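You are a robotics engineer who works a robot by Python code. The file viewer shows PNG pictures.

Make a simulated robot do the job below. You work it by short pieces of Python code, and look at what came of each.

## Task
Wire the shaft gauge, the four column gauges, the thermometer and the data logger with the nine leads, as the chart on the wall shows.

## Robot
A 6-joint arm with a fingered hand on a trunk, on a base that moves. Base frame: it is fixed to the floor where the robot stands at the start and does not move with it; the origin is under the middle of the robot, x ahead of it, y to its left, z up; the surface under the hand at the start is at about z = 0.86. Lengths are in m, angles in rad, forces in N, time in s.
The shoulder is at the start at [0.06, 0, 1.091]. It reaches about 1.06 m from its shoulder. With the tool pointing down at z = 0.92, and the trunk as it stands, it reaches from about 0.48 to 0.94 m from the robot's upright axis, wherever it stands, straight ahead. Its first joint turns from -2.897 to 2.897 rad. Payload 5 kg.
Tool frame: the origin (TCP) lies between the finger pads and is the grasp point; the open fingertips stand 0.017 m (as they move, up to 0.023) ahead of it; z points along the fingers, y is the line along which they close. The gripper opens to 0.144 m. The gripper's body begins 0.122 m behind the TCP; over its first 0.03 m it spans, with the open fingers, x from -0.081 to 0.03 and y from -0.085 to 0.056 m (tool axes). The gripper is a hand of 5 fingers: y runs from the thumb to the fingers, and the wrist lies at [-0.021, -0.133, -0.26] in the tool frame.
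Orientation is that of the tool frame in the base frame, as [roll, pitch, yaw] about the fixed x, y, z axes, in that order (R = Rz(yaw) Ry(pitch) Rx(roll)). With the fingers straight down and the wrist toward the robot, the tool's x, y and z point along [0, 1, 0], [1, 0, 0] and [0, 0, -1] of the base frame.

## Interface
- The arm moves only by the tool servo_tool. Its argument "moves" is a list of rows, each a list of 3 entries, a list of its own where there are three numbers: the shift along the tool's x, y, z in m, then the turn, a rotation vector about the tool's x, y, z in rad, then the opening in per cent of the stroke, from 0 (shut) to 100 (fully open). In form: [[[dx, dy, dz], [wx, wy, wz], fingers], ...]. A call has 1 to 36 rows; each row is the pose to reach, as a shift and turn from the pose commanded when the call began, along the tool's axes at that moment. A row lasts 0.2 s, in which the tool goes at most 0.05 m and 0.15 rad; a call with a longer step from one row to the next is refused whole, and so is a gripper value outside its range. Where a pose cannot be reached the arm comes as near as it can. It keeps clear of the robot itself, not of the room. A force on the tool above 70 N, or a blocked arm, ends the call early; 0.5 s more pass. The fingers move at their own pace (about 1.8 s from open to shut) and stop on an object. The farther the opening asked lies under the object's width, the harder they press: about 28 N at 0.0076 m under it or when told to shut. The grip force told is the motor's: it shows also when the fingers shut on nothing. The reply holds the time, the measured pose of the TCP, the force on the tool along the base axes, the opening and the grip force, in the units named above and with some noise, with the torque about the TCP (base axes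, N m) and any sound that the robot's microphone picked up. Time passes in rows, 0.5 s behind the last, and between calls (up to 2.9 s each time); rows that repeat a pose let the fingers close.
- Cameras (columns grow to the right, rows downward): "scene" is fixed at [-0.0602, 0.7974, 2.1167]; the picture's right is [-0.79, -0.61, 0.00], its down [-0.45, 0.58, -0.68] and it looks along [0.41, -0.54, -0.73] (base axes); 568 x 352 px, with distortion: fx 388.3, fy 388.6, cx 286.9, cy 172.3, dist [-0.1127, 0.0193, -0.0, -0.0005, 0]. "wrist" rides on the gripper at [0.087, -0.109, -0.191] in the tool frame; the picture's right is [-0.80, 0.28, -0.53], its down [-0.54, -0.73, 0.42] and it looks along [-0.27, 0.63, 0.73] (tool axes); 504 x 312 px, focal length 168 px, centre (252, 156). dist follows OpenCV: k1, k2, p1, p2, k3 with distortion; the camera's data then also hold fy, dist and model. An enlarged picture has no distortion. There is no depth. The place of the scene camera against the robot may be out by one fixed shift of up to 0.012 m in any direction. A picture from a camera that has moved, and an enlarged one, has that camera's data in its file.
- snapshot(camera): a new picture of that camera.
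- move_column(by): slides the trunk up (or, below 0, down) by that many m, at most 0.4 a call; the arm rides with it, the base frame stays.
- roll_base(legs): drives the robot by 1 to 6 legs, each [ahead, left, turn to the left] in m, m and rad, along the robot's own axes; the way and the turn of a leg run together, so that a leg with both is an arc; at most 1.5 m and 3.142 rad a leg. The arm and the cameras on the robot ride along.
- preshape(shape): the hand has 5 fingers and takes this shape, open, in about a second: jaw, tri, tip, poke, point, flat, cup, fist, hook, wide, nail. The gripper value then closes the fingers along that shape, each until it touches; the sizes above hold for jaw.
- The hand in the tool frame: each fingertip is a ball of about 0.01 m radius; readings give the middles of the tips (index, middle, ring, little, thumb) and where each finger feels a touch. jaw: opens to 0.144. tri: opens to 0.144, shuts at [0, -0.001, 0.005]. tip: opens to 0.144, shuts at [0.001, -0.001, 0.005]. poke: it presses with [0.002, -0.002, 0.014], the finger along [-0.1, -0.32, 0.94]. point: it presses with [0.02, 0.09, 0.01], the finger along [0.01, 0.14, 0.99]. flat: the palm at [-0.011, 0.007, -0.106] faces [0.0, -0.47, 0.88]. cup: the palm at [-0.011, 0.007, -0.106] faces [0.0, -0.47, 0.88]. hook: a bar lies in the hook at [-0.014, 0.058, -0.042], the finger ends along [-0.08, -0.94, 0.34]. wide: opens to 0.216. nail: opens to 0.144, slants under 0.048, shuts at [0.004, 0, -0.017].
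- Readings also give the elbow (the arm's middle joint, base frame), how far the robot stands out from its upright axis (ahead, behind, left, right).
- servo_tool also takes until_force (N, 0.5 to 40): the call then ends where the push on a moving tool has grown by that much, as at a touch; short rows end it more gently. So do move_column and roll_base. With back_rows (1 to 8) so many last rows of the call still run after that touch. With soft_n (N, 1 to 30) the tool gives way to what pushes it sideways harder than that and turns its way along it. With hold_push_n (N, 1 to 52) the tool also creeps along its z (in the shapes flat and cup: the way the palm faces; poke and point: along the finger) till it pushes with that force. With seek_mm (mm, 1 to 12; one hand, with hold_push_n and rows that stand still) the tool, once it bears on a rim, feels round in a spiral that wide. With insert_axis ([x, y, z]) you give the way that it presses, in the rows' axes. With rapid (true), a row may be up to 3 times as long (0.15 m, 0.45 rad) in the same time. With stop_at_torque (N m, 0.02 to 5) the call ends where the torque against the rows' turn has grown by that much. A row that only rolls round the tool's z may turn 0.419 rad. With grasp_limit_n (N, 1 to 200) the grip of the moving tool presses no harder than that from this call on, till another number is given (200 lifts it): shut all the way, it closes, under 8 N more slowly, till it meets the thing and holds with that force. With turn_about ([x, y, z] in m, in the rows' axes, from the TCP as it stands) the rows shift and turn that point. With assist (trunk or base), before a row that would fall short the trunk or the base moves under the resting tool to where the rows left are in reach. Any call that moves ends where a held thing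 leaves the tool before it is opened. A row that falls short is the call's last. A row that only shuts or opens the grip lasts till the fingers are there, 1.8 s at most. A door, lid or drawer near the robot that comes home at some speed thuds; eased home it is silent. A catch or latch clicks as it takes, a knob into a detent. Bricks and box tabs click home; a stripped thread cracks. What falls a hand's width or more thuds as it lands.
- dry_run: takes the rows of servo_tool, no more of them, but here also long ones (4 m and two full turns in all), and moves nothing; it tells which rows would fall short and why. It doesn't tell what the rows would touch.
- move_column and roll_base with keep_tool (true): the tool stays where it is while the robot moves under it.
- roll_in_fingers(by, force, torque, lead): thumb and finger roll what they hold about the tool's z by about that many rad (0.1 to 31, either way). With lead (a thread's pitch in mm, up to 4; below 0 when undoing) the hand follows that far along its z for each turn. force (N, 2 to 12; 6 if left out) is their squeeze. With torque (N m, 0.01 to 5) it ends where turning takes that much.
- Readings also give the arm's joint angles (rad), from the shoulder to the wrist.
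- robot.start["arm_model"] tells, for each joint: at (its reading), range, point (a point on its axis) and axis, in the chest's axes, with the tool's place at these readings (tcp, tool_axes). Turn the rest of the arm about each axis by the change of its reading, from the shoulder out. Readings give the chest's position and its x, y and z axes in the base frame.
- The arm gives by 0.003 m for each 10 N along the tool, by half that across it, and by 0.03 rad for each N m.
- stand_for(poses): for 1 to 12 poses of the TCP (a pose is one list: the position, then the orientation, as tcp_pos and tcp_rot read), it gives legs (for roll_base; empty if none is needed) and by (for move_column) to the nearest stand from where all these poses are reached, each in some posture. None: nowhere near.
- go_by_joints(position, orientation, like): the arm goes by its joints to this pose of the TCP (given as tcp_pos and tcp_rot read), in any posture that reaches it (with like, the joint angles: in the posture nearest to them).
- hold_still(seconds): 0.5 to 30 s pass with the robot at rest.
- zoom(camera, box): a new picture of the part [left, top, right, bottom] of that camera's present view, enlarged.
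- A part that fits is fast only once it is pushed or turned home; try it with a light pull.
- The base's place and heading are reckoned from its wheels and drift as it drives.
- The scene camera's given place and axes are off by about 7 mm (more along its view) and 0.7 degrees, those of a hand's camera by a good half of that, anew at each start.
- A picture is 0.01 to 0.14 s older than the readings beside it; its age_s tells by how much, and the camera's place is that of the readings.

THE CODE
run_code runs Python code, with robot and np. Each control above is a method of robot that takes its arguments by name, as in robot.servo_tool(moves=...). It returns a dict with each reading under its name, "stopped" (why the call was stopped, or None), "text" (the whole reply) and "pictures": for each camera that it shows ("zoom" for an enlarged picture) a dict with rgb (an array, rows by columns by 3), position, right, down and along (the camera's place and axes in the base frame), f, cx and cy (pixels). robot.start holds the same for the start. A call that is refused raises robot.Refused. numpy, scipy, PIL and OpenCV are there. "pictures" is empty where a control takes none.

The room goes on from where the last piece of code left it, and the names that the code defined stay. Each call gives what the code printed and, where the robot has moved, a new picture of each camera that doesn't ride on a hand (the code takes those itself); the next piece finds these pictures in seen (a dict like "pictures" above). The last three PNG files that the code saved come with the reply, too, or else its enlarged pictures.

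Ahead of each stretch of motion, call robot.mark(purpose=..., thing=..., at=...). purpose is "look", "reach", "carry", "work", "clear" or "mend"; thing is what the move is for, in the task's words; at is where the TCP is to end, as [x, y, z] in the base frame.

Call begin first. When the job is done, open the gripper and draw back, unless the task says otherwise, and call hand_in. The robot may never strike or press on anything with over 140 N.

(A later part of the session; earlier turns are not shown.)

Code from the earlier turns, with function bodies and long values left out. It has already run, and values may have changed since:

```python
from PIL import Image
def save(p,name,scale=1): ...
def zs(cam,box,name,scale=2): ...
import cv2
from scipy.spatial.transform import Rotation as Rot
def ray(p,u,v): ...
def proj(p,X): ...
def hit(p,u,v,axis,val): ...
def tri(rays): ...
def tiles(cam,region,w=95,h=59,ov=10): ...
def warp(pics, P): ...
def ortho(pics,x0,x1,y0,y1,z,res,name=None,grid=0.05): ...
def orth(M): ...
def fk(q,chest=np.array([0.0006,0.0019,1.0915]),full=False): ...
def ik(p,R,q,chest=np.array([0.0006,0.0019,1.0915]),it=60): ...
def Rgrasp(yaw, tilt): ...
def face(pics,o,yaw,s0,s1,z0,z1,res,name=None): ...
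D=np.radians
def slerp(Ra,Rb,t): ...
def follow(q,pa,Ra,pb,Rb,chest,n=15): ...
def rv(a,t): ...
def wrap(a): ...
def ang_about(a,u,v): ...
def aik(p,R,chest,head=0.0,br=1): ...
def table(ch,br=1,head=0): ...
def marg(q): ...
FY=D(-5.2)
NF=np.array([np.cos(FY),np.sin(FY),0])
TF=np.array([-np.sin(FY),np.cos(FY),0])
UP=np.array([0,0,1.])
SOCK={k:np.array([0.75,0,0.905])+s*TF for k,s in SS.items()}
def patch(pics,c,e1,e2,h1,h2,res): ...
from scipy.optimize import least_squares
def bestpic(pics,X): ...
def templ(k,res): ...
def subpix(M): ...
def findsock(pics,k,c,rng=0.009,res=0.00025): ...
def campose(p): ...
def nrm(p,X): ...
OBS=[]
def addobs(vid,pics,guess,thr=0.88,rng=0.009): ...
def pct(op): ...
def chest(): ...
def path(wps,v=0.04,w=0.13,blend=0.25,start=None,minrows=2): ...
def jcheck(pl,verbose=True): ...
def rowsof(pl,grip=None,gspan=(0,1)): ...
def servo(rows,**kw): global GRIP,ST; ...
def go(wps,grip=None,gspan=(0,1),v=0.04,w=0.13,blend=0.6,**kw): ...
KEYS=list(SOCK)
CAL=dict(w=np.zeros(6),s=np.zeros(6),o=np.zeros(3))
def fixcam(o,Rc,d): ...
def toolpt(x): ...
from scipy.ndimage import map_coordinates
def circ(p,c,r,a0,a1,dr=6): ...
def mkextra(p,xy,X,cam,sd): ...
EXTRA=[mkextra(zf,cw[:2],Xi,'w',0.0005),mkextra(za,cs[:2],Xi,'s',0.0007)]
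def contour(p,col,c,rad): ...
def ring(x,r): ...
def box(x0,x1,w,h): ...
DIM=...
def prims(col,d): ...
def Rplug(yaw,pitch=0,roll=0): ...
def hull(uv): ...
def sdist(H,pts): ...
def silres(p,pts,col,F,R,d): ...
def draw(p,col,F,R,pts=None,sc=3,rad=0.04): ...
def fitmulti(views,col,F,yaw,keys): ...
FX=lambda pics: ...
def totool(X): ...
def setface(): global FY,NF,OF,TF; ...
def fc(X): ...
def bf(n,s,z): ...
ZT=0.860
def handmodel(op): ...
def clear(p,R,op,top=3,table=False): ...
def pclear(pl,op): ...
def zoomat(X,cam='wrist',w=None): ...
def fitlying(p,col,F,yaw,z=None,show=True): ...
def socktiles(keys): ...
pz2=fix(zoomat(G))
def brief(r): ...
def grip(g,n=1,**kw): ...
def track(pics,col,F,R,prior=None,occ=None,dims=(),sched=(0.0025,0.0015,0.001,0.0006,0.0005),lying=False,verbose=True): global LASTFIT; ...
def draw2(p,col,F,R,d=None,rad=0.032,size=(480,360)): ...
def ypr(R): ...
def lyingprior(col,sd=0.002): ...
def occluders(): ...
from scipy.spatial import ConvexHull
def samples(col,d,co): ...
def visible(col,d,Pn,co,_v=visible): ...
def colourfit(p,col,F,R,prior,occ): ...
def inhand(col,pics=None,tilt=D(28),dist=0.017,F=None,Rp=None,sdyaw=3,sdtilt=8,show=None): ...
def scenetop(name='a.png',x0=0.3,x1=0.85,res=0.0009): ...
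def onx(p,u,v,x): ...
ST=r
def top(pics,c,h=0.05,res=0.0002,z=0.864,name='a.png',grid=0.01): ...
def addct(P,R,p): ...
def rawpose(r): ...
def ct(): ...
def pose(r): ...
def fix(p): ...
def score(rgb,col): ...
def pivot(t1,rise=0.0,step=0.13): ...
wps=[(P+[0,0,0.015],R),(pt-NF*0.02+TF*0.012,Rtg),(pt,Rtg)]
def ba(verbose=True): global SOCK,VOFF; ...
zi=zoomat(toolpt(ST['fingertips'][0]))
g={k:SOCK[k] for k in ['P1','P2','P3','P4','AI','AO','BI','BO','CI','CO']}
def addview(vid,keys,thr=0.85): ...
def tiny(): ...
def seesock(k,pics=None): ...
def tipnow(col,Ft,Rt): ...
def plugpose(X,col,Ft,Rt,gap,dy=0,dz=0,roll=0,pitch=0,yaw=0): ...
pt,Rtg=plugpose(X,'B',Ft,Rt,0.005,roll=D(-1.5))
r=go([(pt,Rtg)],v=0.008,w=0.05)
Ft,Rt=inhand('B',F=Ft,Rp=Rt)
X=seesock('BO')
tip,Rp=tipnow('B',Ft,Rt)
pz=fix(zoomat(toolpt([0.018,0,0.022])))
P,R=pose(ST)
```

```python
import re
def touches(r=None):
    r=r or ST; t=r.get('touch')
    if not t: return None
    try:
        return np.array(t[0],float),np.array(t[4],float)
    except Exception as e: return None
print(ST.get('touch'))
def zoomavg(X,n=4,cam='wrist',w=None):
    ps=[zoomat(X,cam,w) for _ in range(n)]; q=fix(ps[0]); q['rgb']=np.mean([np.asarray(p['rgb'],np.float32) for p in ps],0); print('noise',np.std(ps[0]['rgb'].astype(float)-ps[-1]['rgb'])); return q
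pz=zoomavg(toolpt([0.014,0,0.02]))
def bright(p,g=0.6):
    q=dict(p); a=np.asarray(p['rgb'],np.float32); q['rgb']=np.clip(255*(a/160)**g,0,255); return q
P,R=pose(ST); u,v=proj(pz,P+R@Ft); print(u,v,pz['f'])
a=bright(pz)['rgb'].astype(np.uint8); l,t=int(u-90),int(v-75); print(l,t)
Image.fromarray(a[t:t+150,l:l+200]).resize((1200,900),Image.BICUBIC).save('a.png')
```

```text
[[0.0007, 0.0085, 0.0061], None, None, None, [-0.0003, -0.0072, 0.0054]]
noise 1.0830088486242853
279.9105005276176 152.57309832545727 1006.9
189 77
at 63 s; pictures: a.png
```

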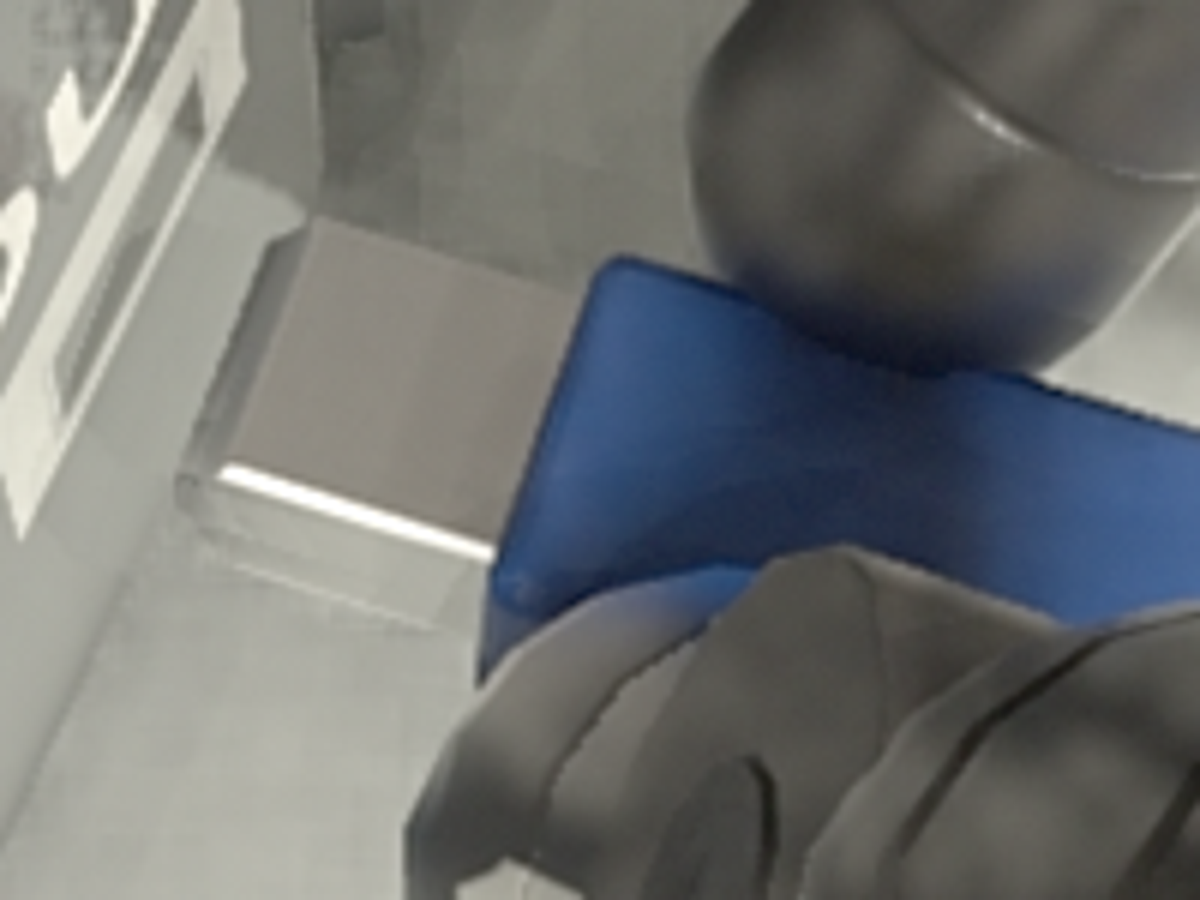

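```python
DIM['B'].update(L=0.028,w=0.008,r=0.006,wp=0.006,hp=0.004,Lp=0.013,ch=0.0015)
DIM['O'].update(L=0.028,r=0.006)
def edges(col,d,co):
    E=[]  # (points, tangents, weight, kind)
    def line(a,b,w,kind='s',n=None):
        a=np.array(a,float);b=np.array(b,float); l=np.linalg.norm(b-a); n=n or max(3,int(l/0.0007)); t=np.linspace(0,1,n)[:,None]
        E.append((a+(b-a)*t,np.tile((b-a)/l,(n,1)),w,kind))
    def rbox(lo,hi,f,only=None,inner=('s',0.3)):
        lo=np.array(lo);hi=np.array(hi); c=(lo+hi)/2; h=(hi-lo)/2
        for ax in (only or range(3)):
            i,j=[k for k in range(3) if k!=ax]
            for si in(-1,1):
                for sj in(-1,1):
                    m=c.copy(); m[i]+=si*(h[i]-f); m[j]+=sj*(h[j]-f); v=co-m; v[ax]=0; v/=np.linalg.norm(v); vi=v[i]*si>0; vj=v[j]*sj>0
                    if not(vi or vj): continue
                    n=np.zeros(3)
                    if vi and vj:
                        if inner is None or ax!=0: continue
                        n[i]=si*0.7071; n[j]=sj*0.7071; kind,w=inner
                    else: n[i]=abs(v[j])*si; n[j]=abs(v[i])*sj; kind,w='s',1
                    a=m+n*f; b=a.copy(); a[ax]=lo[ax]+f+0.0006; b[ax]=hi[ax]-f-0.0006; line(a,b,w,kind)
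    if col=='B':
        rbox([-d['L'],-d['w'],-d['r']],[0,d['w'],d['r']],0.001,inner=None); x1=d['Lp']-d['ch']
        if co[0]>0:
            line([-0.0003,-d['wp']+0.001,d['r']-0.0003],[-0.0003,d['wp']-0.001,d['r']-0.0003],0.0) 
        rbox([0,-d['wp'],-d['hp']],[x1,d['wp'],d['hp']],0.0005,only=[0],inner=('r',1.0))
        V=np.vstack([box(0,x1,d['wp']-0.0002,d['hp']-0.0002),box(d['Lp'],d['Lp'],d['wp']-d['ch'],d['hp']-d['ch'])[:4]])
        u=co/np.linalg.norm(co); e1=np.cross(u,[1,0,0]); e1/=np.linalg.norm(e1); e2=np.cross(u,e1); W_=V-co; h=ConvexHull(np.c_[W_@e1,W_@e2]/-(W_@u)[:,None]).vertices
        for i,j in zip(h,np.roll(h,-1)):
            if min(V[i,0],V[j,0])>x1-1e-6 and np.linalg.norm(V[j]-V[i])>0.004: line(V[i]*0.88+V[j]*0.12,V[i]*0.12+V[j]*0.88,0.6)
    else:
        v=co.copy(); v[0]=0; v/=np.linalg.norm(v); s=np.array([0,-v[2],v[1]]); ex=np.array([1.,0,0])
        for sg in(-1,1):
            line(-0.001*ex+sg*d['r']*s,(-d['L']+0.001)*ex+sg*d['r']*s,1); line(0.0015*ex+sg*d['rp']*s,(d['Lp']-d['rp'])*ex+sg*d['rp']*s,0.6)
        def arc(x,r,a0,a1,w):
            for b0,b1 in zip(np.linspace(a0,a1,4)[:-1],np.linspace(a0,a1,4)[1:]):
                a=np.linspace(b0,b1,6)[:,None]; E.append((x*ex+r*(np.cos(a)*v+np.sin(a)*s),-np.sin(a)*v+np.cos(a)*s,w,'s'))
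        r=d['r']-0.0002
        if co[0]>0.01: arc(0,r,1.8,4.48,1); arc(-d['L'],r,-1.3,1.3,1)
        else: arc(0,r,-1.3,1.3,1); arc(-d['L'],r,1.8,4.48,1)
        c=np.array([d['Lp']-d['rp'],0,0]); u=co-c; u/=np.linalg.norm(u); e=ex-u*(u@ex); e/=np.linalg.norm(e); s2=np.cross(u,e)
        a=np.linspace(-0.9,0.9,7)[:,None]; E.append((c+d['rp']*(np.cos(a)*e+np.sin(a)*s2),-np.sin(a)*e+np.cos(a)*s2,0.5,'s'))
    return [e for e in E if e[2]>0]
def track2(pics,col,F,R,prior,occ=None,sched=(0.0012,0.0008,0.0005,0.0005),d=None):
    d=d or DIM[col]; F=np.array(F,float)
    G=[cv2.GaussianBlur(bright(p)['rgb'].astype(np.float32),(0,0),0.6) for p in pics]
    for rng in sched:
        M=[]
        for p,g in zip(pics,G):
            co=R.T@(p['position']-F); sc=p['f']/((F-p['position'])@p['along']); k=max(rng*sc,1.0); s=np.arange(-k-1.5,k+1.51,0.125)
            for Pn,Tn,w,kind in edges(col,d,co):
                ok=visible(col,d,Pn,co); X=F+Pn@R.T
                if occ is not None:
                    v=p['position']-X; v/=np.linalg.norm(v,axis=1)[:,None]; w_=occ[None,:,:3]-X[:,None]; t=np.maximum((w_*v[:,None]).sum(2),0)
                    ok&=(np.linalg.norm(w_-t[...,None]*v[:,None],axis=2)>occ[None,:,3]).all(1)
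                idx=np.nonzero(ok)[0]
                if len(idx)<2: continue
                uv=proj(p,X); tt=proj(p,X+1e-4*Tn@R.T)-uv; fs=np.linalg.norm(tt,axis=1)/(1e-4*sc); tt/=np.linalg.norm(tt,axis=1)[:,None]; nn=np.c_[-tt[:,1],tt[:,0]]
                Q=uv[:,None]+nn[:,None]*s[None,:,None]; prof=np.stack([map_coordinates(g[...,c],[Q[...,1]-0.5,Q[...,0]-0.5],order=1,mode='nearest') for c in range(3)],-1)
                for ch in np.array_split(idx,max(1,int(round(len(idx)/6)))):
                    pr=prof[ch].mean(0)
                    if kind=='r': m=pr.mean(1); gr=np.minimum(m[12:-12]-m[:-24],m[12:-12]-m[24:])*1.7
                    else: gr=np.linalg.norm(pr[16:-8]-pr[8:-16],axis=1)
                    ss=s[12:-12]; i=np.argmax(gr*np.exp(-0.35*(ss/k)**2))
                    if i==0 or i==len(ss)-1 or gr[i]<2.5: continue
                    j=ch[len(ch)//2]; M.append((p,Pn[j],uv[j]+nn[j]*ss[i],nn[j],w*min(gr[i]/10,1)*min(1,sc/2500)*np.sqrt(len(ch)*fs[j]/6),sc))
        def f(x):
            F2=F+x[:3]; R2=R@Rot.from_rotvec(x[3:]/0.02).as_matrix(); c=rng*0.4
            e=np.array([((proj(p,F2+R2@Pn)-tg)@nn)/sc for p,Pn,tg,nn,w,sc in M]); w=np.array([m[4] for m in M])
            return np.r_[np.sign(e)*c*np.sqrt(np.log1p((e/c)**2))*w/0.00012,prior(F2,R2)]
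        sol=least_squares(f,np.zeros(6),x_scale=1e-3,max_nfev=10); x=sol.x; F=F+x[:3]; R=R@Rot.from_rotvec(x[3:]/0.02).as_matrix()
    w=np.array([m[4] for m in M]); sc_=(sol.fun**2).sum()-3*(w**2).sum(); C=np.sqrt(np.diag(np.linalg.pinv(sol.jac.T@sol.jac)))
    return F,R,sc_,len(M),C
def draw2(p,col,F,R,rad=0.03,size=(480,360)):
    d=DIM[col]; sc=4; im=cv2.resize(bright(p,0.7)['rgb'].astype(np.uint8),None,fx=sc,fy=sc,interpolation=cv2.INTER_CUBIC)
    co=R.T@(p['position']-F); Pn=np.vstack([e[0][::2] for e in edges(col,d,co)]); ok=visible(col,d,Pn,co); s=p['f']*sc/((F-p['position'])@p['along'])
    for u,v in proj(p,F+Pn[ok]@R.T)*sc: cv2.circle(im,(int(u*16-8),int(v*16-8)),int(16*max(0.7,s*0.00015)),(0,255,0),-1,cv2.LINE_AA,4)
    u,v=proj(p,F-R[:,0]*0.004)*sc; rp=rad*s
    return np.array(Image.fromarray(im).crop((u-rp,v-rp*0.75,u+rp,v+rp*0.75)).resize(size,Image.LANCZOS))
def occluders():
    P,R=pose(ST); ft=np.array(ST['fingertips']); S=handmodel(0.012)[:-8].copy()
    for a,b,t,i in ((0,10,ft[0],0),(15,25,ft[4],15)):
        S[a:b,:3]+=(t-S[i,:3])*np.linspace(1,0.4,b-a)[:,None]
    S[:,3]+=0.0004; return np.c_[P+S[:,:3]@R.T,S[:,3]]
def inhand(col,pics=None,tilt=D(28),dist=0.017,F=None,Rp=None,sdyaw=3,sdtilt=6,show=None,off=0.005,sdoff=0.0015,roll0=-2,sdroll=5,rad=0.03):
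    P,R=pose(ST); ft=np.array(ST['fingertips']); mid=(ft[0]+ft[4])/2; tc=touches()
    if tc is not None and abs(tc[0][1]-tc[1][1]-2*DIM[col].get('w',DIM[col]['r']))<0.0025: mid[1]=(tc[0][1]+tc[1][1])/2
    else: mid[1]+=0.0006
    if pics is None: pics=[zoomavg(toolpt([0.012,0,0.018]),3)]
    if F is None:
        Rp=rv(np.array([0,1.,0]),-tilt)@np.diag([1.,-1,-1]); F=mid+Rp[:,0]*dist-Rp[:,2]*off
    t0=np.arctan2(Rp[2,0],Rp[0,0])
    def pr(F2,R2,k=1):
        Ft=R.T@(F2-P); Rt=R.T@R2; m=Rt.T@(mid-Ft)
        return np.r_[m[1]/0.0006,(m[2]-off)/sdoff,Rt[1,0]/D(sdyaw),(Rt[1,2]-D(roll0))/D(sdroll/k) if col=='B' else Rt[1,2]/D(0.3),(np.arctan2(Rt[2,0],Rt[0,0])-t0)/D(sdtilt)]
    occ=occluders(); F2,R2=P+R@F,R@Rp; starts=[(F2,R2)]
    if col!='W': starts.append(colourfit(pics[0],col,F2,R2,lambda a,b:pr(a,b,3),occ))
    else: starts.append(track2(pics,col,F2,R2,pr,occ,sched=(0.004,0.003,0.002))[:2])
    if col=='B':
        F3,R3=starts[-1]
        for a in (-5,5): R4=R3@rv(np.array([1.,0,0]),D(a)); e=np.array([0,-0.008,0.006]); starts.append((F3+R3@e-R4@e,R4))
    res=sorted([track2(pics,col,a,b,pr,occ) for a,b in starts],key=lambda r:r[2]); F2,R2,sc,n,C=res[0]
    Ft=R.T@(F2-P); Rt=R.T@R2; print('inhand n%d'%n,[round(r[2]) for r in res],'front',Ft,'pinch',Rt.T@(mid-Ft),'tilt %.1f skew %.1f roll %.1f'%(np.degrees(np.arctan2(Rt[2,0],Rt[0,0])),np.degrees(np.arcsin(Rt[1,0])),np.degrees(np.arcsin(Rt[1,2]))),'sd',np.degrees(C[3:]/0.02).round(1),'ypr',ypr(R2))
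    if show: Image.fromarray(np.hstack([draw2(p,col,F2,R2,rad=rad) for p in pics])).save(show)
    return Ft,Rt
Fb,Rb,sc,n,C=track2([pz2],'B',np.array([0.7166,0.4029,0.866]),Rplug(D(85.3)),lambda F,R:np.r_[(F[2]-0.866)/0.0003]); print('lying check',Fb,ypr(Rb),sc,n,np.degrees(C[3:]/0.02))
Ft,Rt=inhand('B',[pz],tilt=D(27),dist=0.0135); Ft,Rt=inhand('B',tilt=D(27),dist=0.0135,show='a.png')
tip,Rp=tipnow('B',Ft,Rt); X=seesock('BO'); print((fc(tip)-fc(X if X is not None else SOCK['BO']))*1000)
```

```text
lying check [0.7167 0.4029 0.8658] [91.3 11.3  2.7] -42.8943856674087 28 [0.8261 1.9547 1.1786]
inhand n17 [-30, -30, -29, -29] front [0.01   0.0016 0.0153] pinch [-0.0129  0.001   0.0052] tilt 26.7 skew -0.3 roll 0.2 sd [0.9 1.3 0.7] ypr [ 0.5 -1.1 13.3]
noise 1.8645682832767776
inhand n17 [-30, -30, -30, -30] front [0.01   0.0016 0.0153] pinch [-0.0129  0.001   0.0051] tilt 26.8 skew -0.3 roll 0.2 sd [0.9 1.3 0.7] ypr [ 0.4 -1.2 13.3]
socket BO seen 0.76 off (n,s) [ 0.5 -1. ]
[ 5.5876  2.8739 -1.0037]
at 63 s; pictures: a.png
```

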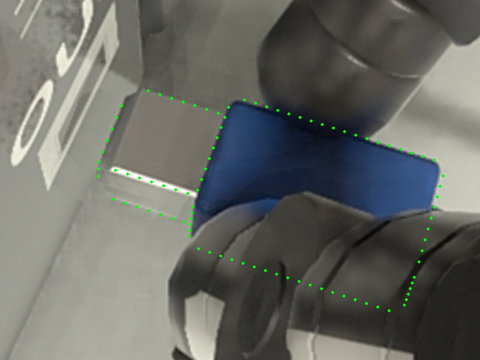

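```python
Fc,Rc_,sc,n,C=track2([pz2],'B',np.array([0.7166,0.4029,0.866]),Rplug(D(85.3)),lyingprior('B')); print(Fc,ypr(Rc_),sc,n, Rc_.T@(pz2['position']-Fc))
Image.fromarray(np.hstack([draw2(pz2,'B',Fc,Rc_,rad=0.027,size=(680,510)),draw2(pz2,'B',Fb,Rb,rad=0.027,size=(680,510))])).save('a.png')
print(Rt.T@(totool(pz['position'])-Ft))
```

```text
[0.7167 0.4029 0.866 ] [85.1  0.   0. ] -42.441008672737304 31 [-0.0209  0.1308  0.2509]
[-0.0219  0.111   0.2151]
at 63 s; pictures: a.png
```

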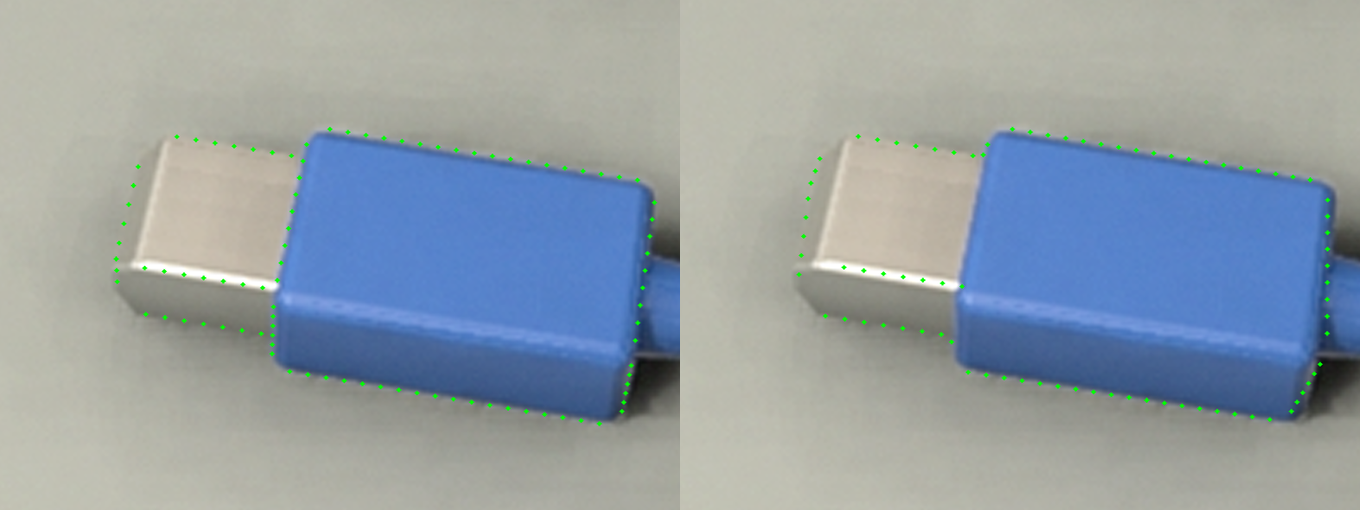

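```python
def zoomavg(X,n=3,cam='wrist',w=None):
    ps=[zoomat(X,cam,w) for _ in range(n)]; q=fix(ps[0]); q['rgb']=np.mean([np.asarray(p['rgb'],np.float32) for p in ps],0); return q
def seesock(k,thr=0.65):
    q=zoomavg(SOCK[k],2); f=findsock([q],k,SOCK[k],0.012)
    if not f or f[1]<thr: print('socket not seen',f and f[1]); return None
    o=q['position']; d=f[0]-o; X=o+d*(SOCK[k][2]-o[2])/d[2]; print('socket %s seen %.2f'%(k,f[1]),'off (n,s)',((fc(X)-fc(SOCK[k]))[:2]*1000).round(1)); return X
def showsock(k,col,Ft,Rt,X=None,name='a.png',size=(640,480),rad=0.034):
    P,R=pose(ST); X=SOCK[k] if X is None else X; p=zoomavg(P+R@Ft+NF*0.006,2); d=DIM[col]; F=P+R@Ft; Rp=R@Rt; sc=4
    im=cv2.resize(bright(p,0.7)['rgb'].astype(np.uint8),None,fx=sc,fy=sc,interpolation=cv2.INTER_CUBIC)
    co=Rp.T@(p['position']-F); Pn=np.vstack([e[0][::2] for e in edges(col,d,co)]); ok=visible(col,d,Pn,co); s=p['f']*sc/((F-p['position'])@p['along'])
    for u,v in proj(p,F+Pn[ok]@Rp.T)*sc: cv2.circle(im,(int(u*16-8),int(v*16-8)),int(16*s*0.00015),(0,255,0),-1,cv2.LINE_AA,4)
    for a in(-1,1):
        for b in(-1,1): u,v=proj(p,X+TF*a*0.0107+UP*b*0.0093)*sc; cv2.circle(im,(int(u),int(v)),4,(255,0,0),-1)
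    u,v=proj(p,F+NF*0.002)*sc; rp=rad*s; Image.fromarray(im).crop((u-rp,v-rp*0.75,u+rp,v+rp*0.75)).resize(size,Image.LANCZOS).save(name)
pt,Rtg=plugpose(X,'B',Ft,Rt,0.005,roll=D(1.5))
r=go([(pt,Rtg)],v=0.008,w=0.06)
Ft,Rt=inhand('B',F=Ft,Rp=Rt); X=seesock('BO'); tip,Rp=tipnow('B',Ft,Rt); print('tip-sock',(fc(tip)-fc(X if X is not None else SOCK['BO']))*1000,ypr(Rp))
showsock('BO','B',Ft,Rt,X)
```

```text
t 64.2 tcp [0.7311 0.1445 0.9148] F [-0.2, -0.9, -0.5] op 0.0118 gf 6.8 touch: [[0.0014, 0.0085, 0.0057], -, -, -, [-0.0003, -0.007, 0.0053]]
inhand n18 [-29, -28, -27, -25] front [0.0103 0.0013 0.0148] pinch [-0.0128  0.0009  0.005 ] tilt 24.4 skew -1.1 roll 0.3 sd [0.9 1.5 0.8] ypr [-4.   1.9  1.5]
socket BO seen 0.79 off (n,s) [-0.4 -2.4]
tip-sock [4.995  0.5406 1.1497] [-4.   1.9  1.5]
at 64 s; pictures: scene, a.png
```

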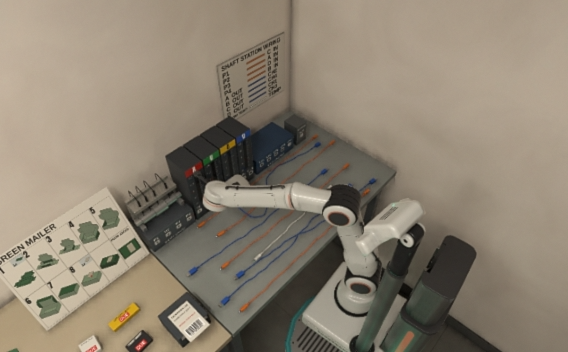

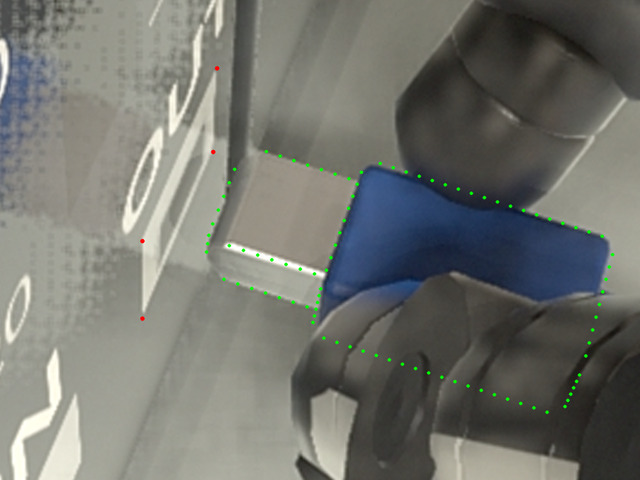

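```python
robot.mark(purpose='work',thing='push blue plug into B OUT',at=list(SOCK['BO']-0.017*NF+[0,0,0.01]))
P,R=pose(ST); lat=-TF*0.0005-UP*0.0007
r=go([(P+lat+NF*0.002,R),(P+lat+NF*0.0175,R)],v=0.002,blend=0.2,until_force=4); print(r['fingertips'],r['torque'],'adv',(pose(ST)[0]-P)@NF)
Ft,Rt=inhand('B',F=Ft,Rp=Rt); tip,Rp=tipnow('B',Ft,Rt); print('tip-sock',(fc(tip)-fc(X))*1000,ypr(Rp))
showsock('BO','B',Ft,Rt,X)
```

```text
t 66.1 tcp [0.7373 0.1448 0.9146] F [-0.7, 0.6, 0.2] op 0.0117 gf 6.8 touch: [[0.0009, 0.009, 0.0061], -, -, -, [0.0003, -0.0069, 0.0057]] stopped in row 7: the force on the tool changed by as much as was asked; the commanded pose now lies on the row's line, as far along as the tool got
[[0.0011, 0.0156, 0.0054], [-0.0117, -0.0034, -0.0838], [-0.036, -0.0056, -0.0922], [-0.0536, -0.0085, -0.101], [0.0009, -0.0162, 0.0033]] [-0.01, 0.01, -0.01] adv 0.006107095367745073
inhand n14 [-19, -19, -19, -17] front [0.0088 0.0014 0.0154] pinch [-0.0122 -0.0004  0.0058] tilt 29.2 skew -0.1 roll -7.7 sd [2.5 1.2 0.5] ypr [-4.9 -2.8 -6.2]
tip-sock [-0.0193  1.2286 -1.4187] [-4.9 -2.8 -6.2]
at 66 s; pictures: scene, a.png
```

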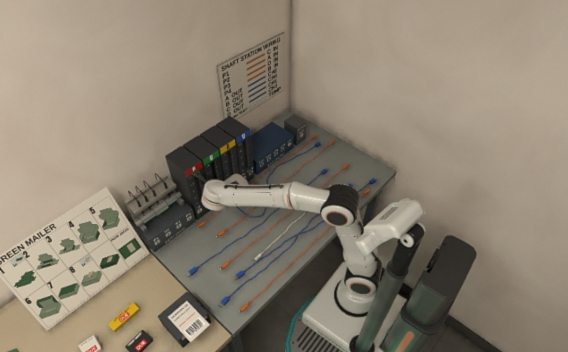

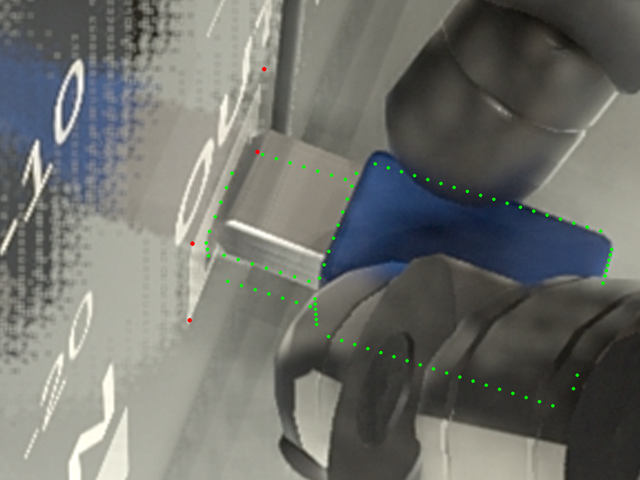

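```python
pz=zoomavg(toolpt([0.016,0,0.02]),4)
P,R=pose(ST)
for t in (16,20,24):
    Ft,Rt=inhand('B',[pz],tilt=D(t),dist=0.0128,sdtilt=12,sdyaw=5); tip,Rp=tipnow('B',Ft,Rt); print('tip-sock',(fc(tip)-fc(X))*1000)
u,v=proj(pz,X); a=bright(pz)['rgb'].astype(np.uint8); l,t=int(u-45),int(v-60)
Image.fromarray(a[t:t+120,l:l+160]).resize((960,720),Image.BICUBIC).save('a.png')
```

```text
inhand n17 [-28, -18, -18, -17] front [0.0103 0.0024 0.0137] pinch [-0.012   0.0009  0.0055] tilt 20.4 skew 1.1 roll -1.4 sd [1.  1.4 0.7] ypr [-6.3  6.   0.2]
tip-sock [-0.5654 -0.142   2.8139]
inhand n16 [-26, -18, -8, -7] front [0.0106 0.002  0.0131] pinch [-0.0119  0.0008  0.0053] tilt 18.5 skew 0.2 roll -1.5 sd [1.  1.8 0.9] ypr [-5.4  7.9  0. ]
tip-sock [-0.5356  0.3553  3.8655]
inhand n14 [-18, -18, -18, -15] front [0.0087 0.0014 0.0155] pinch [-0.0122 -0.0004  0.0059] tilt 29.3 skew -0.0 roll -7.3 sd [2.5 1.3 0.5] ypr [-4.9 -2.8 -5.8]
tip-sock [-0.0249  1.1932 -1.5386]
at 66 s; pictures: a.png
```

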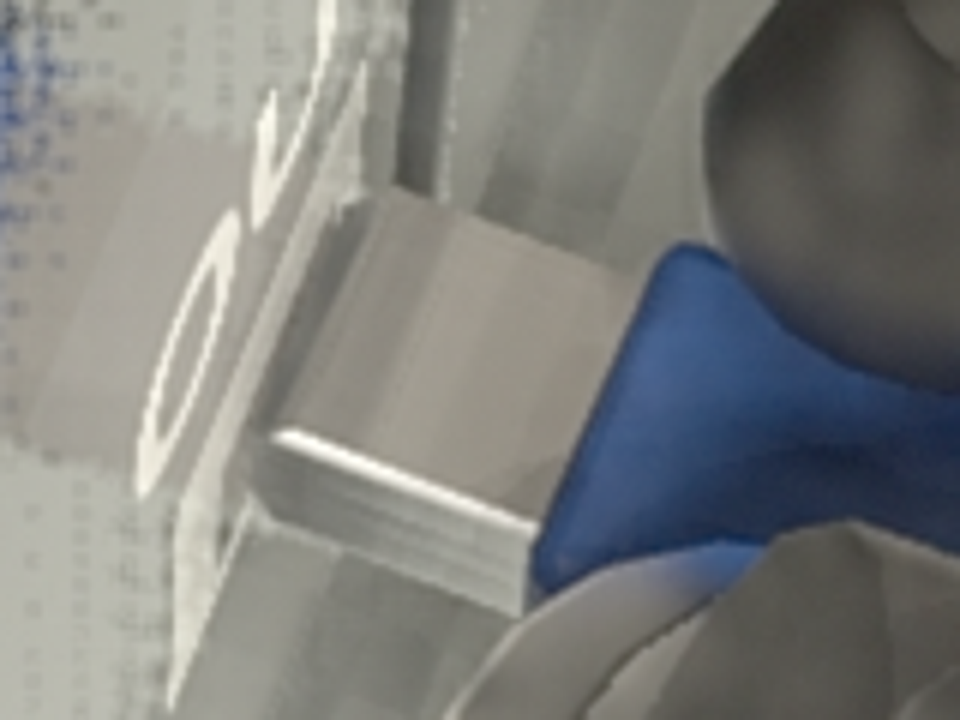

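```python
Ft,Rt=inhand('B',[pz],tilt=D(16),dist=0.0128,sdtilt=12,sdyaw=5)
P,R=pose(ST); P_ins0=P
r=go([(P+NF*0.0025+UP*0.0003,R),(P+NF*0.006+UP*0.0017,R),(P+NF*0.010+UP*0.002,R)],v=0.0012,blend=0.2,until_force=6); print(r['fingertips'],r['torque'],'adv',(pose(ST)[0]-P)@NF)
def look(k,name='a.png',sc=5):
    pz=zoomavg(SOCK[k]-NF*0.012,3); u,v=proj(pz,SOCK[k]); a=bright(pz)['rgb'].astype(np.uint8); l,t=int(u-35),int(v-55)
    Image.fromarray(a).crop((l,t,l+170,t+125)).resize((170*sc,125*sc),Image.BICUBIC).save(name); return pz
pz=look('BO',sc=4)
```

```text
inhand n17 [-28, -18, -18, -17] front [0.0103 0.0024 0.0137] pinch [-0.012   0.0009  0.0055] tilt 20.4 skew 1.1 roll -1.4 sd [1.  1.4 0.7] ypr [-6.3  6.   0.2]
t 68.1 tcp [0.7401 0.1446 0.9152] F [0.1, 0.5, 0.2] op 0.0076 gf 7.3 stopped in row 8: the force on the tool changed by as much as was asked; the commanded pose now lies on the row's line, as far along as the tool got
[[0.0023, 0.0105, 0.0037], [-0.0117, -0.0034, -0.0838], [-0.036, -0.0056, -0.0922], [-0.0536, -0.0085, -0.101], [0.001, -0.0084, 0.0034]] [0.0, 0.0, -0.02] adv 0.0028284818206305903
at 69 s; pictures: scene, a.png
```

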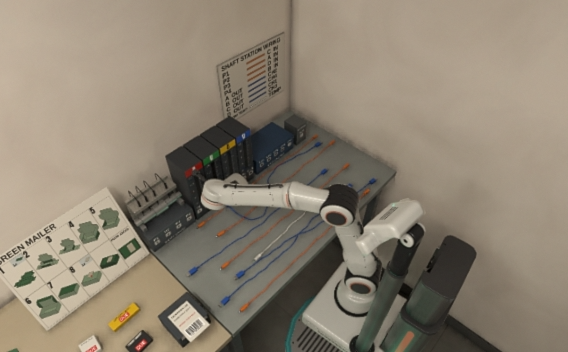

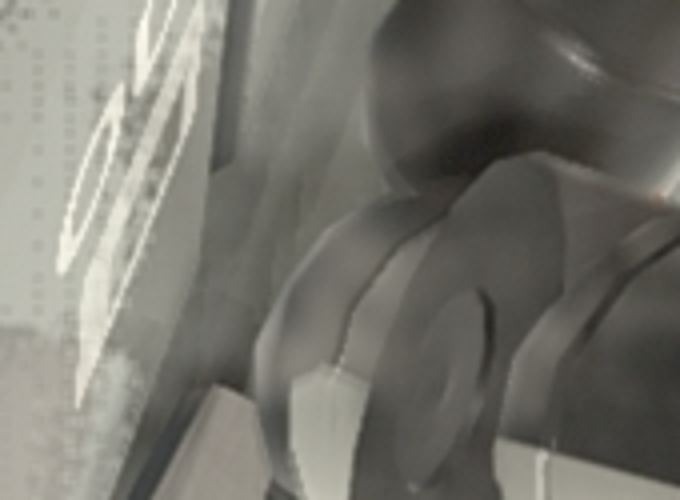

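```python
w=robot.snapshot(camera='wrist')['pictures']['wrist']; save(w,'b.png',2)
save(zoomat(np.array([0.70,0.15,0.87]),'scene'),'a.png',1.5)
```

```text
at 69 s; pictures: b.png, a.png
```

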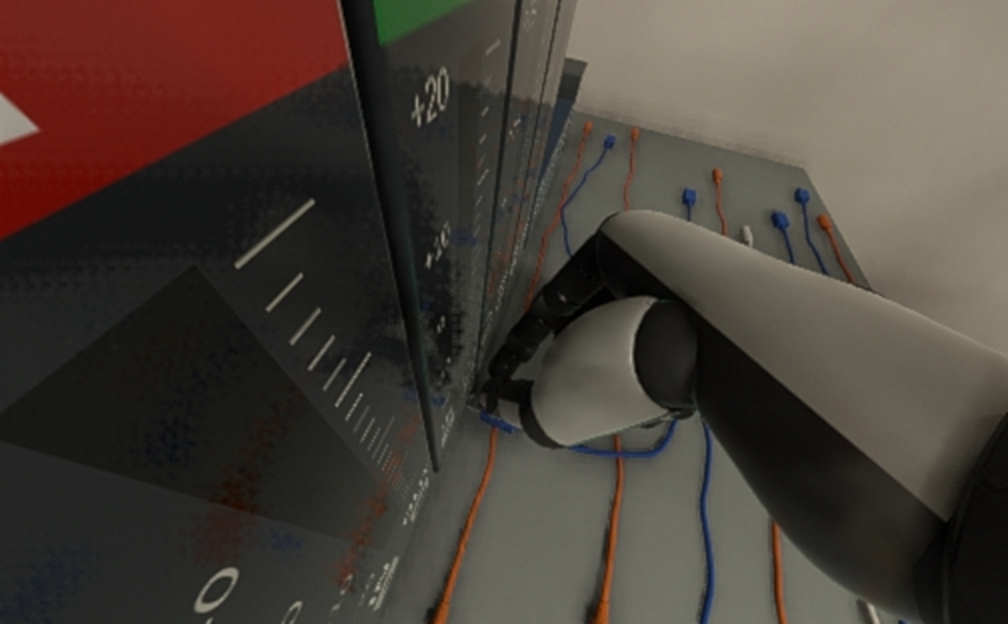

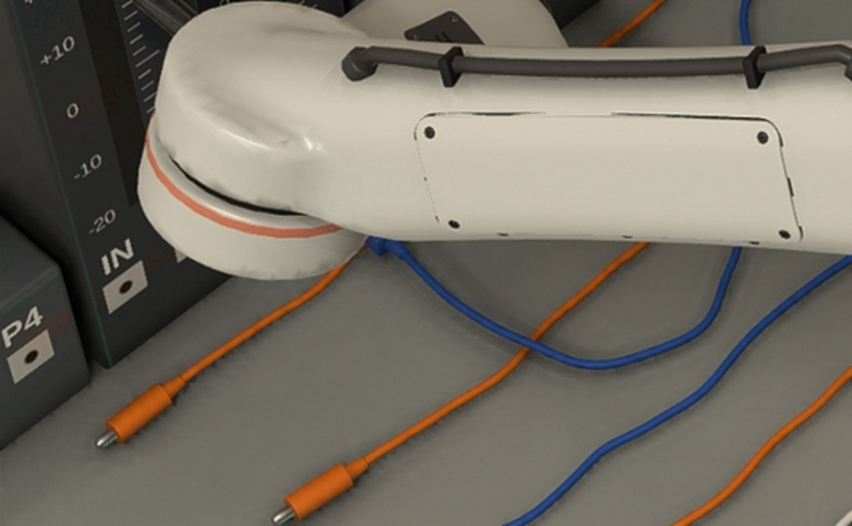

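```python
P,R=pose(ST); Rn=Rgrasp(FY,D(28))
robot.mark(purpose='mend',thing='first blue lead, dropped left plug: grip anew with the nails',at=list(bf(0.035,0.19,0.87)))
r=go([(bf(0.055,0.185,0.915),Rn)],v=0.02,grip=30)
r=robot.preshape(shape='nail'); ST=r; GRIP=100.0; brief(r)
c=bf(0.04,0.19,0.865); pz=zoomavg(c,2,w=130); top([bright(pz,0.75)],c,h=0.07,res=0.0002,z=0.866);
```

```text
t 70.1 tcp [0.7126 0.1895 0.9161] F [0.0, -0.2, -0.2] op 0.0432 gf 0.1
t 71.0 tcp [0.7128 0.1897 0.916 ] F [-0.4, -0.4, 0.3] op 0.1356 gf 0.1
at 71 s; pictures: scene, a.png
```

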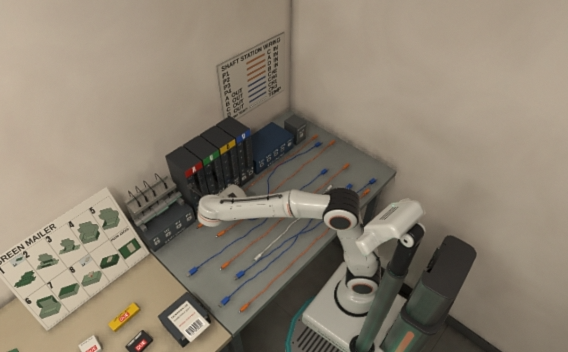

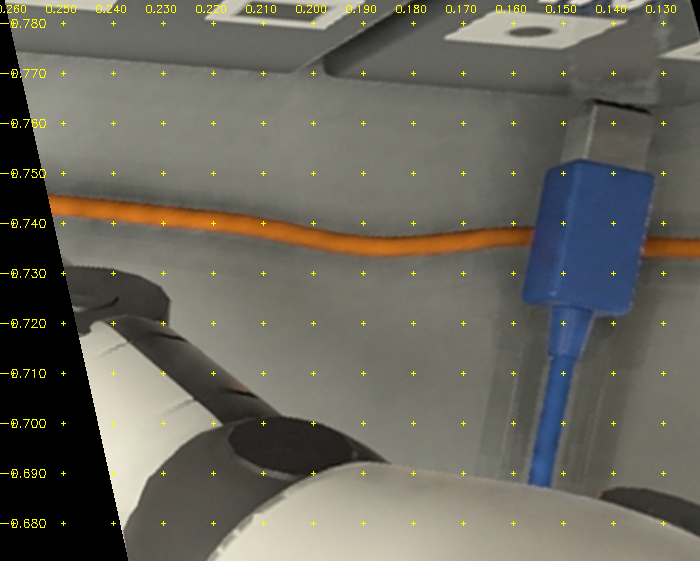

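```python
pz=zoomavg(np.array([0.74,0.146,0.87]),2)
F,yaw=fitlying(pz,'B',np.array([0.751,0.144]),D(-7),z=0.870)
Fa,Ra,sc,n,C=track2([pz],'B',F,Rplug(yaw),lambda F,R:np.r_[((F-R[:,0]*0.014)[2]-0.8702)/0.0005,R[2,0]/0.1,R[2,1]/0.03]); print(Fa,ypr(Ra),fc(Fa))
Image.fromarray(draw2(pz,'B',Fa,Ra)).save('a.png')
yaw=D(ypr(Ra)[0]); NMID=np.array([0.003,-0.0015,-0.0168])
R=Rgrasp(yaw,D(28)); G=Fa-Ra[:,0]*0.021
pg=np.r_[G[:2],ZT+0.0135]-R@NMID; print(pg,fc(pg))
cam=fc(pg+R@np.array([0.097,-0.109,-0.187])); print('cam',cam)
r=go([(pg+[0,0,0.024],R)],grip=pct(0.024),gspan=(0,0.2),v=0.006,w=0.05); print(r['fingertips'])
```

```text
lying [0.7495 0.1444 0.87  ] yaw -12.2 nsz [0.0151 0.1436 0.87  ] med 0.00036
[0.7501 0.1448 0.8697] [-10.9   0.2   0.1] [0.0146 0.1441 0.8697]
[0.7343 0.1463 0.8573] [0.0304 0.1442 0.8573]
cam [0.0209 0.2529 1.0679]
t 73.9 tcp [0.7341 0.146  0.8801] F [1.1, -0.2, 0.4] op 0.0253 gf 0.2
[[0.0026, 0.0221, -0.015], [-0.012, -0.0051, -0.067], [-0.0358, -0.0103, -0.0789], [-0.0529, -0.012, -0.0885], [0.003, -0.0246, -0.0176]]
at 74 s; pictures: scene, a.png
```

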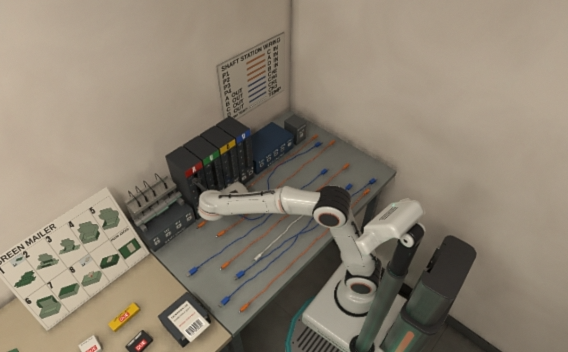

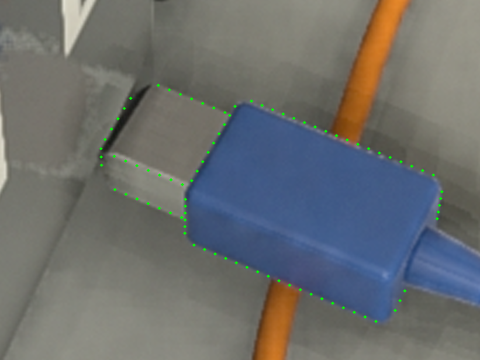

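```python
r=go([(pg+[0,0,0.008],R),(pg+[0,0,-0.005],R)],v=0.003,until_force=3,blend=0.2); print(pose(ST)[0],r['fingertips'],r['torque'])
zk=zoomavg(toolpt([0,-0.005,-0.018]),2,w=110); save(bright(zk,0.7),'b.png',2)
```

```text
t 76.7 tcp [0.7349 0.1461 0.8573] F [0.1, -0.4, 0.2] op 0.0253 gf 0.0 stopped in row 12: the force on the tool changed by as much as was asked; the commanded pose now lies on the row's line, as far along as the tool got
[0.7349 0.1461 0.8573] [[0.0026, 0.0221, -0.015], [-0.012, -0.0051, -0.067], [-0.0358, -0.0103, -0.0789], [-0.0529, -0.012, -0.0885], [0.003, -0.0246, -0.0176]] [0.0, -0.01, -0.02]
at 77 s; pictures: scene, b.png
```

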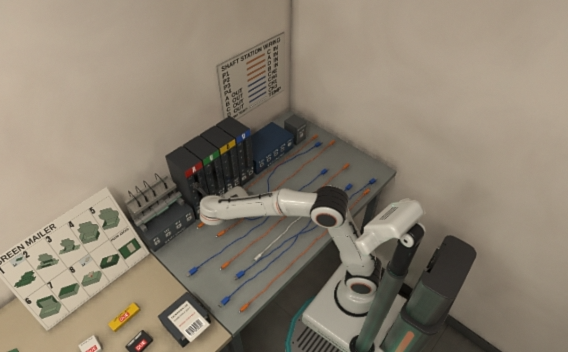

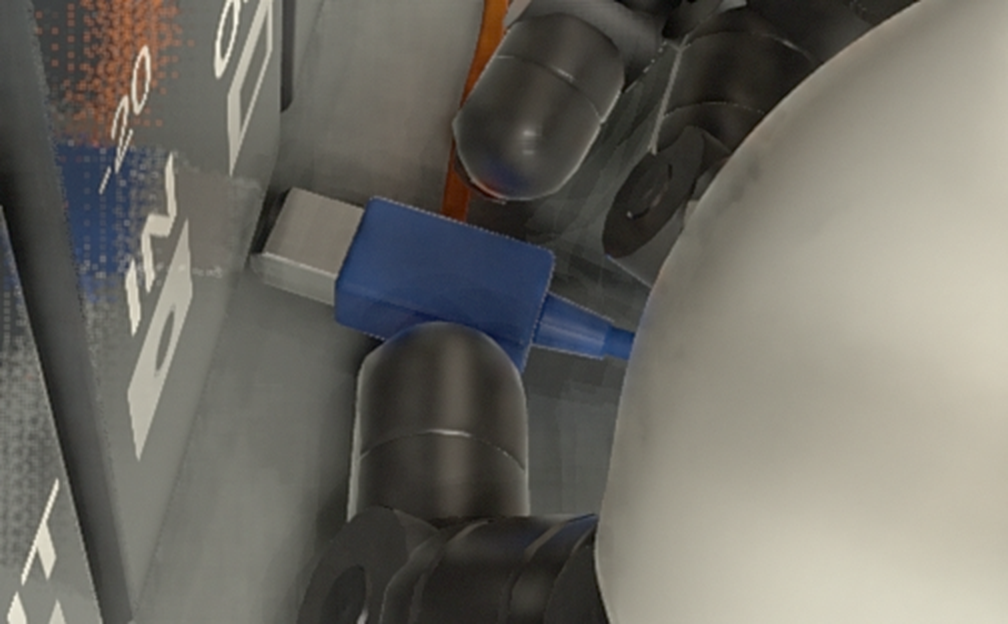

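```python
r=grip(0,3,grasp_limit_n=5,hold_push_n=3); print(r['fingertips'],pose(ST)[0])
zk=zoomavg(toolpt([0,-0.005,-0.018]),2,w=110); save(bright(zk,0.7),'b.png',2)
```

```text
t 78.9 tcp [0.7353 0.1464 0.8573] F [-1.4, 2.0, 2.6] op 0.0102 gf 5.2 mean force: [-0.07, 1.43, 3.15] touch: [[0.0056, 0.0057, -0.0153], -, -, -, [0.003, -0.0104, -0.0183]]
[[0.0047, 0.0144, -0.0162], [-0.0117, -0.0045, -0.0817], [-0.0357, -0.0086, -0.0914], [-0.0522, -0.0089, -0.0987], [0.0031, -0.0194, -0.018]] [0.7353 0.1464 0.8573]
at 79 s; pictures: scene, b.png
```

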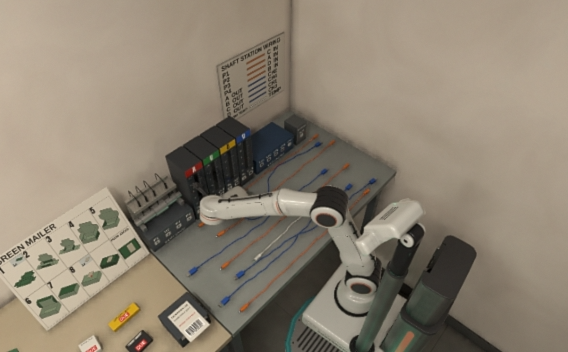

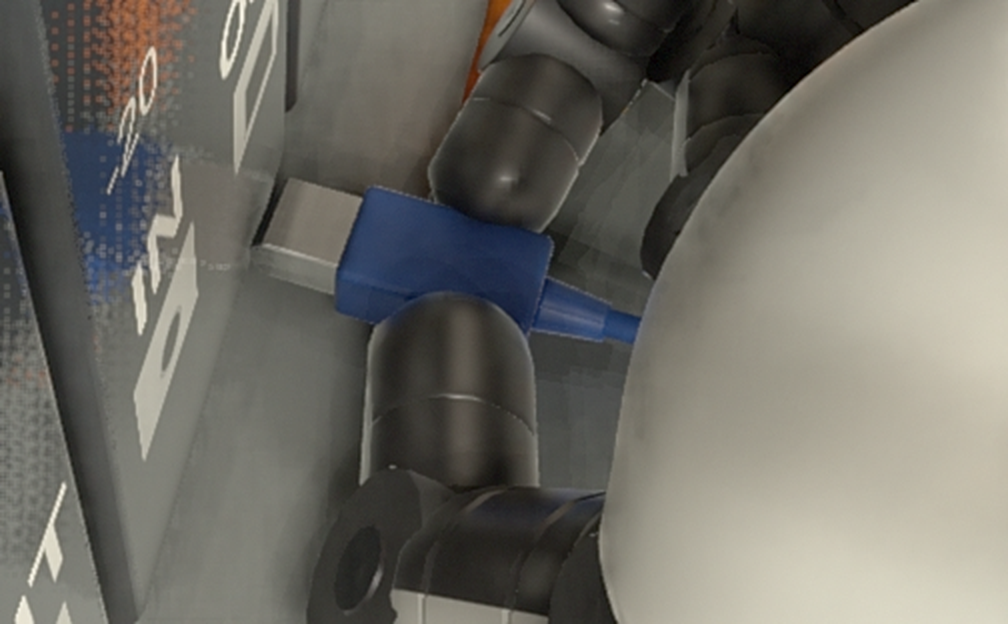

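```python
def occluders():
    P,R=pose(ST); ft=np.array(ST['fingertips'])
    if ST['shape']=='nail':
        S=[]
        for t,e,r0,r1 in ((ft[0],[0,0.021,-0.010],0.0102,0.011),(ft[4],[0,-0.034,-0.008],0.0107,0.0125)):
            for a in np.linspace(0,1,7): S.append([*(t+a*np.array(e)),r0+(r1-r0)*a])
        S=np.array(S)
    else:
        S=handmodel(0.012)[:-8].copy()
        for a,b,t,i in ((0,10,ft[0],0),(15,25,ft[4],15)): S[a:b,:3]+=(t-S[i,:3])*np.linspace(1,0.4,b-a)[:,None]
    S[:,3]+=0.0004; return np.c_[P+S[:,:3]@R.T,S[:,3]]
def zplug(n=3): ft=np.array(ST['fingertips']); return zoomavg(toolpt((ft[0]+ft[4])/2+[0.01,0,0.012]),n)
Ft,Rt=inhand('B',[zplug()],tilt=D(28),dist=0.021,off=0.003)
robot.mark(purpose='carry',thing='first blue lead, left plug to B OUT',at=list(SOCK['BO']-0.02*NF+[0,0,-0.01]))
P,R=pose(ST)
r=go([(P+[0,0,0.012]-NF*0.004,R),(P+[0,0,0.036]-NF*0.014,R)],v=0.008,grasp_limit_n=12); print(r['fingertips'])
Ft,Rt=inhand('B',[zplug()],F=Ft,Rp=Rt,off=0.003)
zk=zoomavg(toolpt([0,-0.005,-0.018]),2,w=110); save(bright(zk,0.7),'b.png',2)
```

```text
inhand n21 [-35, -31, -30, -29] front [ 0.0204 -0.0015 -0.0056] pinch [-0.0199  0.001   0.0027] tilt 27.5 skew -1.3 roll -6.2 sd [2.1 0.8 0.4] ypr [-9.5  0.8 -6.3]
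t 80.5 tcp [0.7214 0.1477 0.8926] F [0.4, 0.2, 0.4] op 0.0101 gf 11.8 touch: [[0.0058, 0.0062, -0.0163], -, -, -, [0.0025, -0.009, -0.0178]]
[[0.0047, 0.0144, -0.0162], [-0.0119, -0.0041, -0.0827], [-0.0359, -0.0062, -0.092], [-0.0532, -0.008, -0.1001], [0.0028, -0.0181, -0.018]]
inhand n22 [-26, -26, -26, -25] front [ 0.0204 -0.0016 -0.0052] pinch [-0.0201  0.001   0.0035] tilt 25.6 skew -3.1 roll 1.8 sd [0.9 1.5 0.8] ypr [-7.7  2.6  1.5]
at 81 s; pictures: scene, b.png
```

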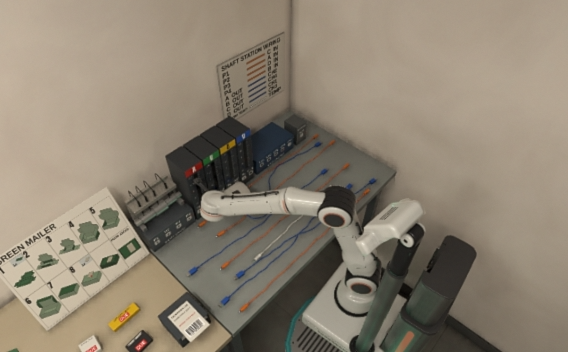

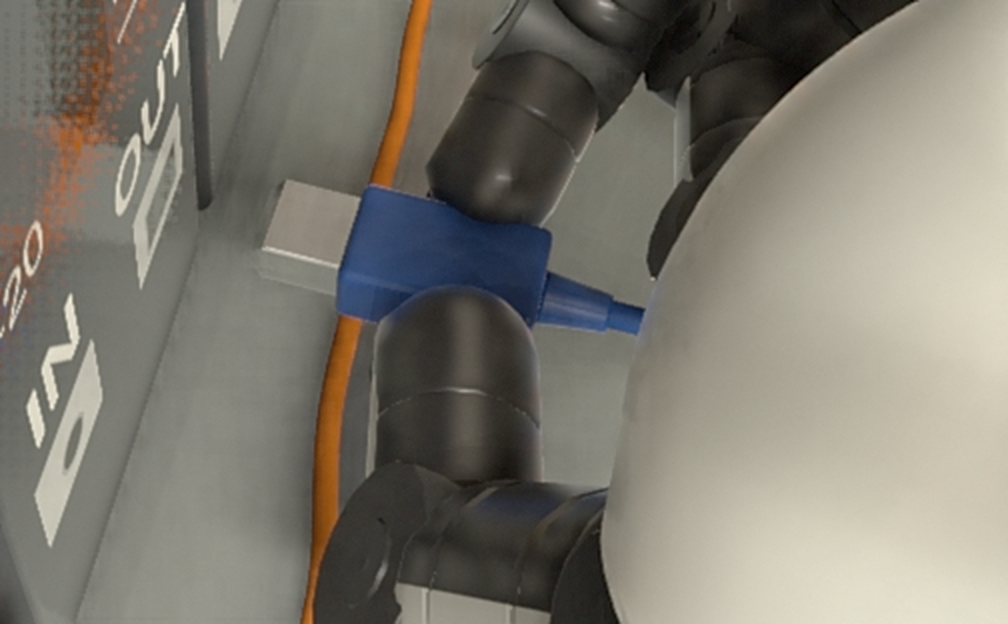

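```python
ft=np.array(ST['fingertips']); P,R=pose(ST)
def onsph(p,u,v,c,r):
    o,d=ray(p,u,v); o=totool(o); d=R.T@d; b=(o-c)@d; q=b*b-((o-c)@(o-c)-r*r); return [o+d*(-b+s*np.sqrt(max(q,0))) for s in(-1,1)]
print('thumb IP',onsph(zk,360/2,555/2,ft[4],np.hypot(0.0374,0.015)),onx(zk,360/2,555/2,0.0165))
print('index DIP',onsph(zk,497/2,33/2,ft[0],np.hypot(0.0234,0.011)),onx(zk,497/2,33/2,0.0155))
print('pads',onx(zk,457/2,365/2,0.0028),onx(zk,492/2,163/2,0.0047),2*proj(zk,toolpt(ft[0])),2*proj(zk,toolpt(ft[4])))
ps_=zoomavg(toolpt([0,-0.01,-0.02]),2,'scene',70); save(bright(ps_,0.7),'a.png',1.6)
```

```text
thumb IP [array([ 0.0177, -0.051 , -0.0359]), array([-0.0076, -0.0301,  0.019 ])] [ 0.0165 -0.0499 -0.0332]
index DIP [array([ 0.0218,  0.0229, -0.0337]), array([ 0.0139,  0.0385, -0.0153])] [ 0.0155  0.0354 -0.019 ]
pads [ 0.0028 -0.0135 -0.0141] [ 0.0047  0.0221 -0.0086] [507.2842 187.1533] [463.4536 388.3543]
at 81 s; pictures: a.png
```

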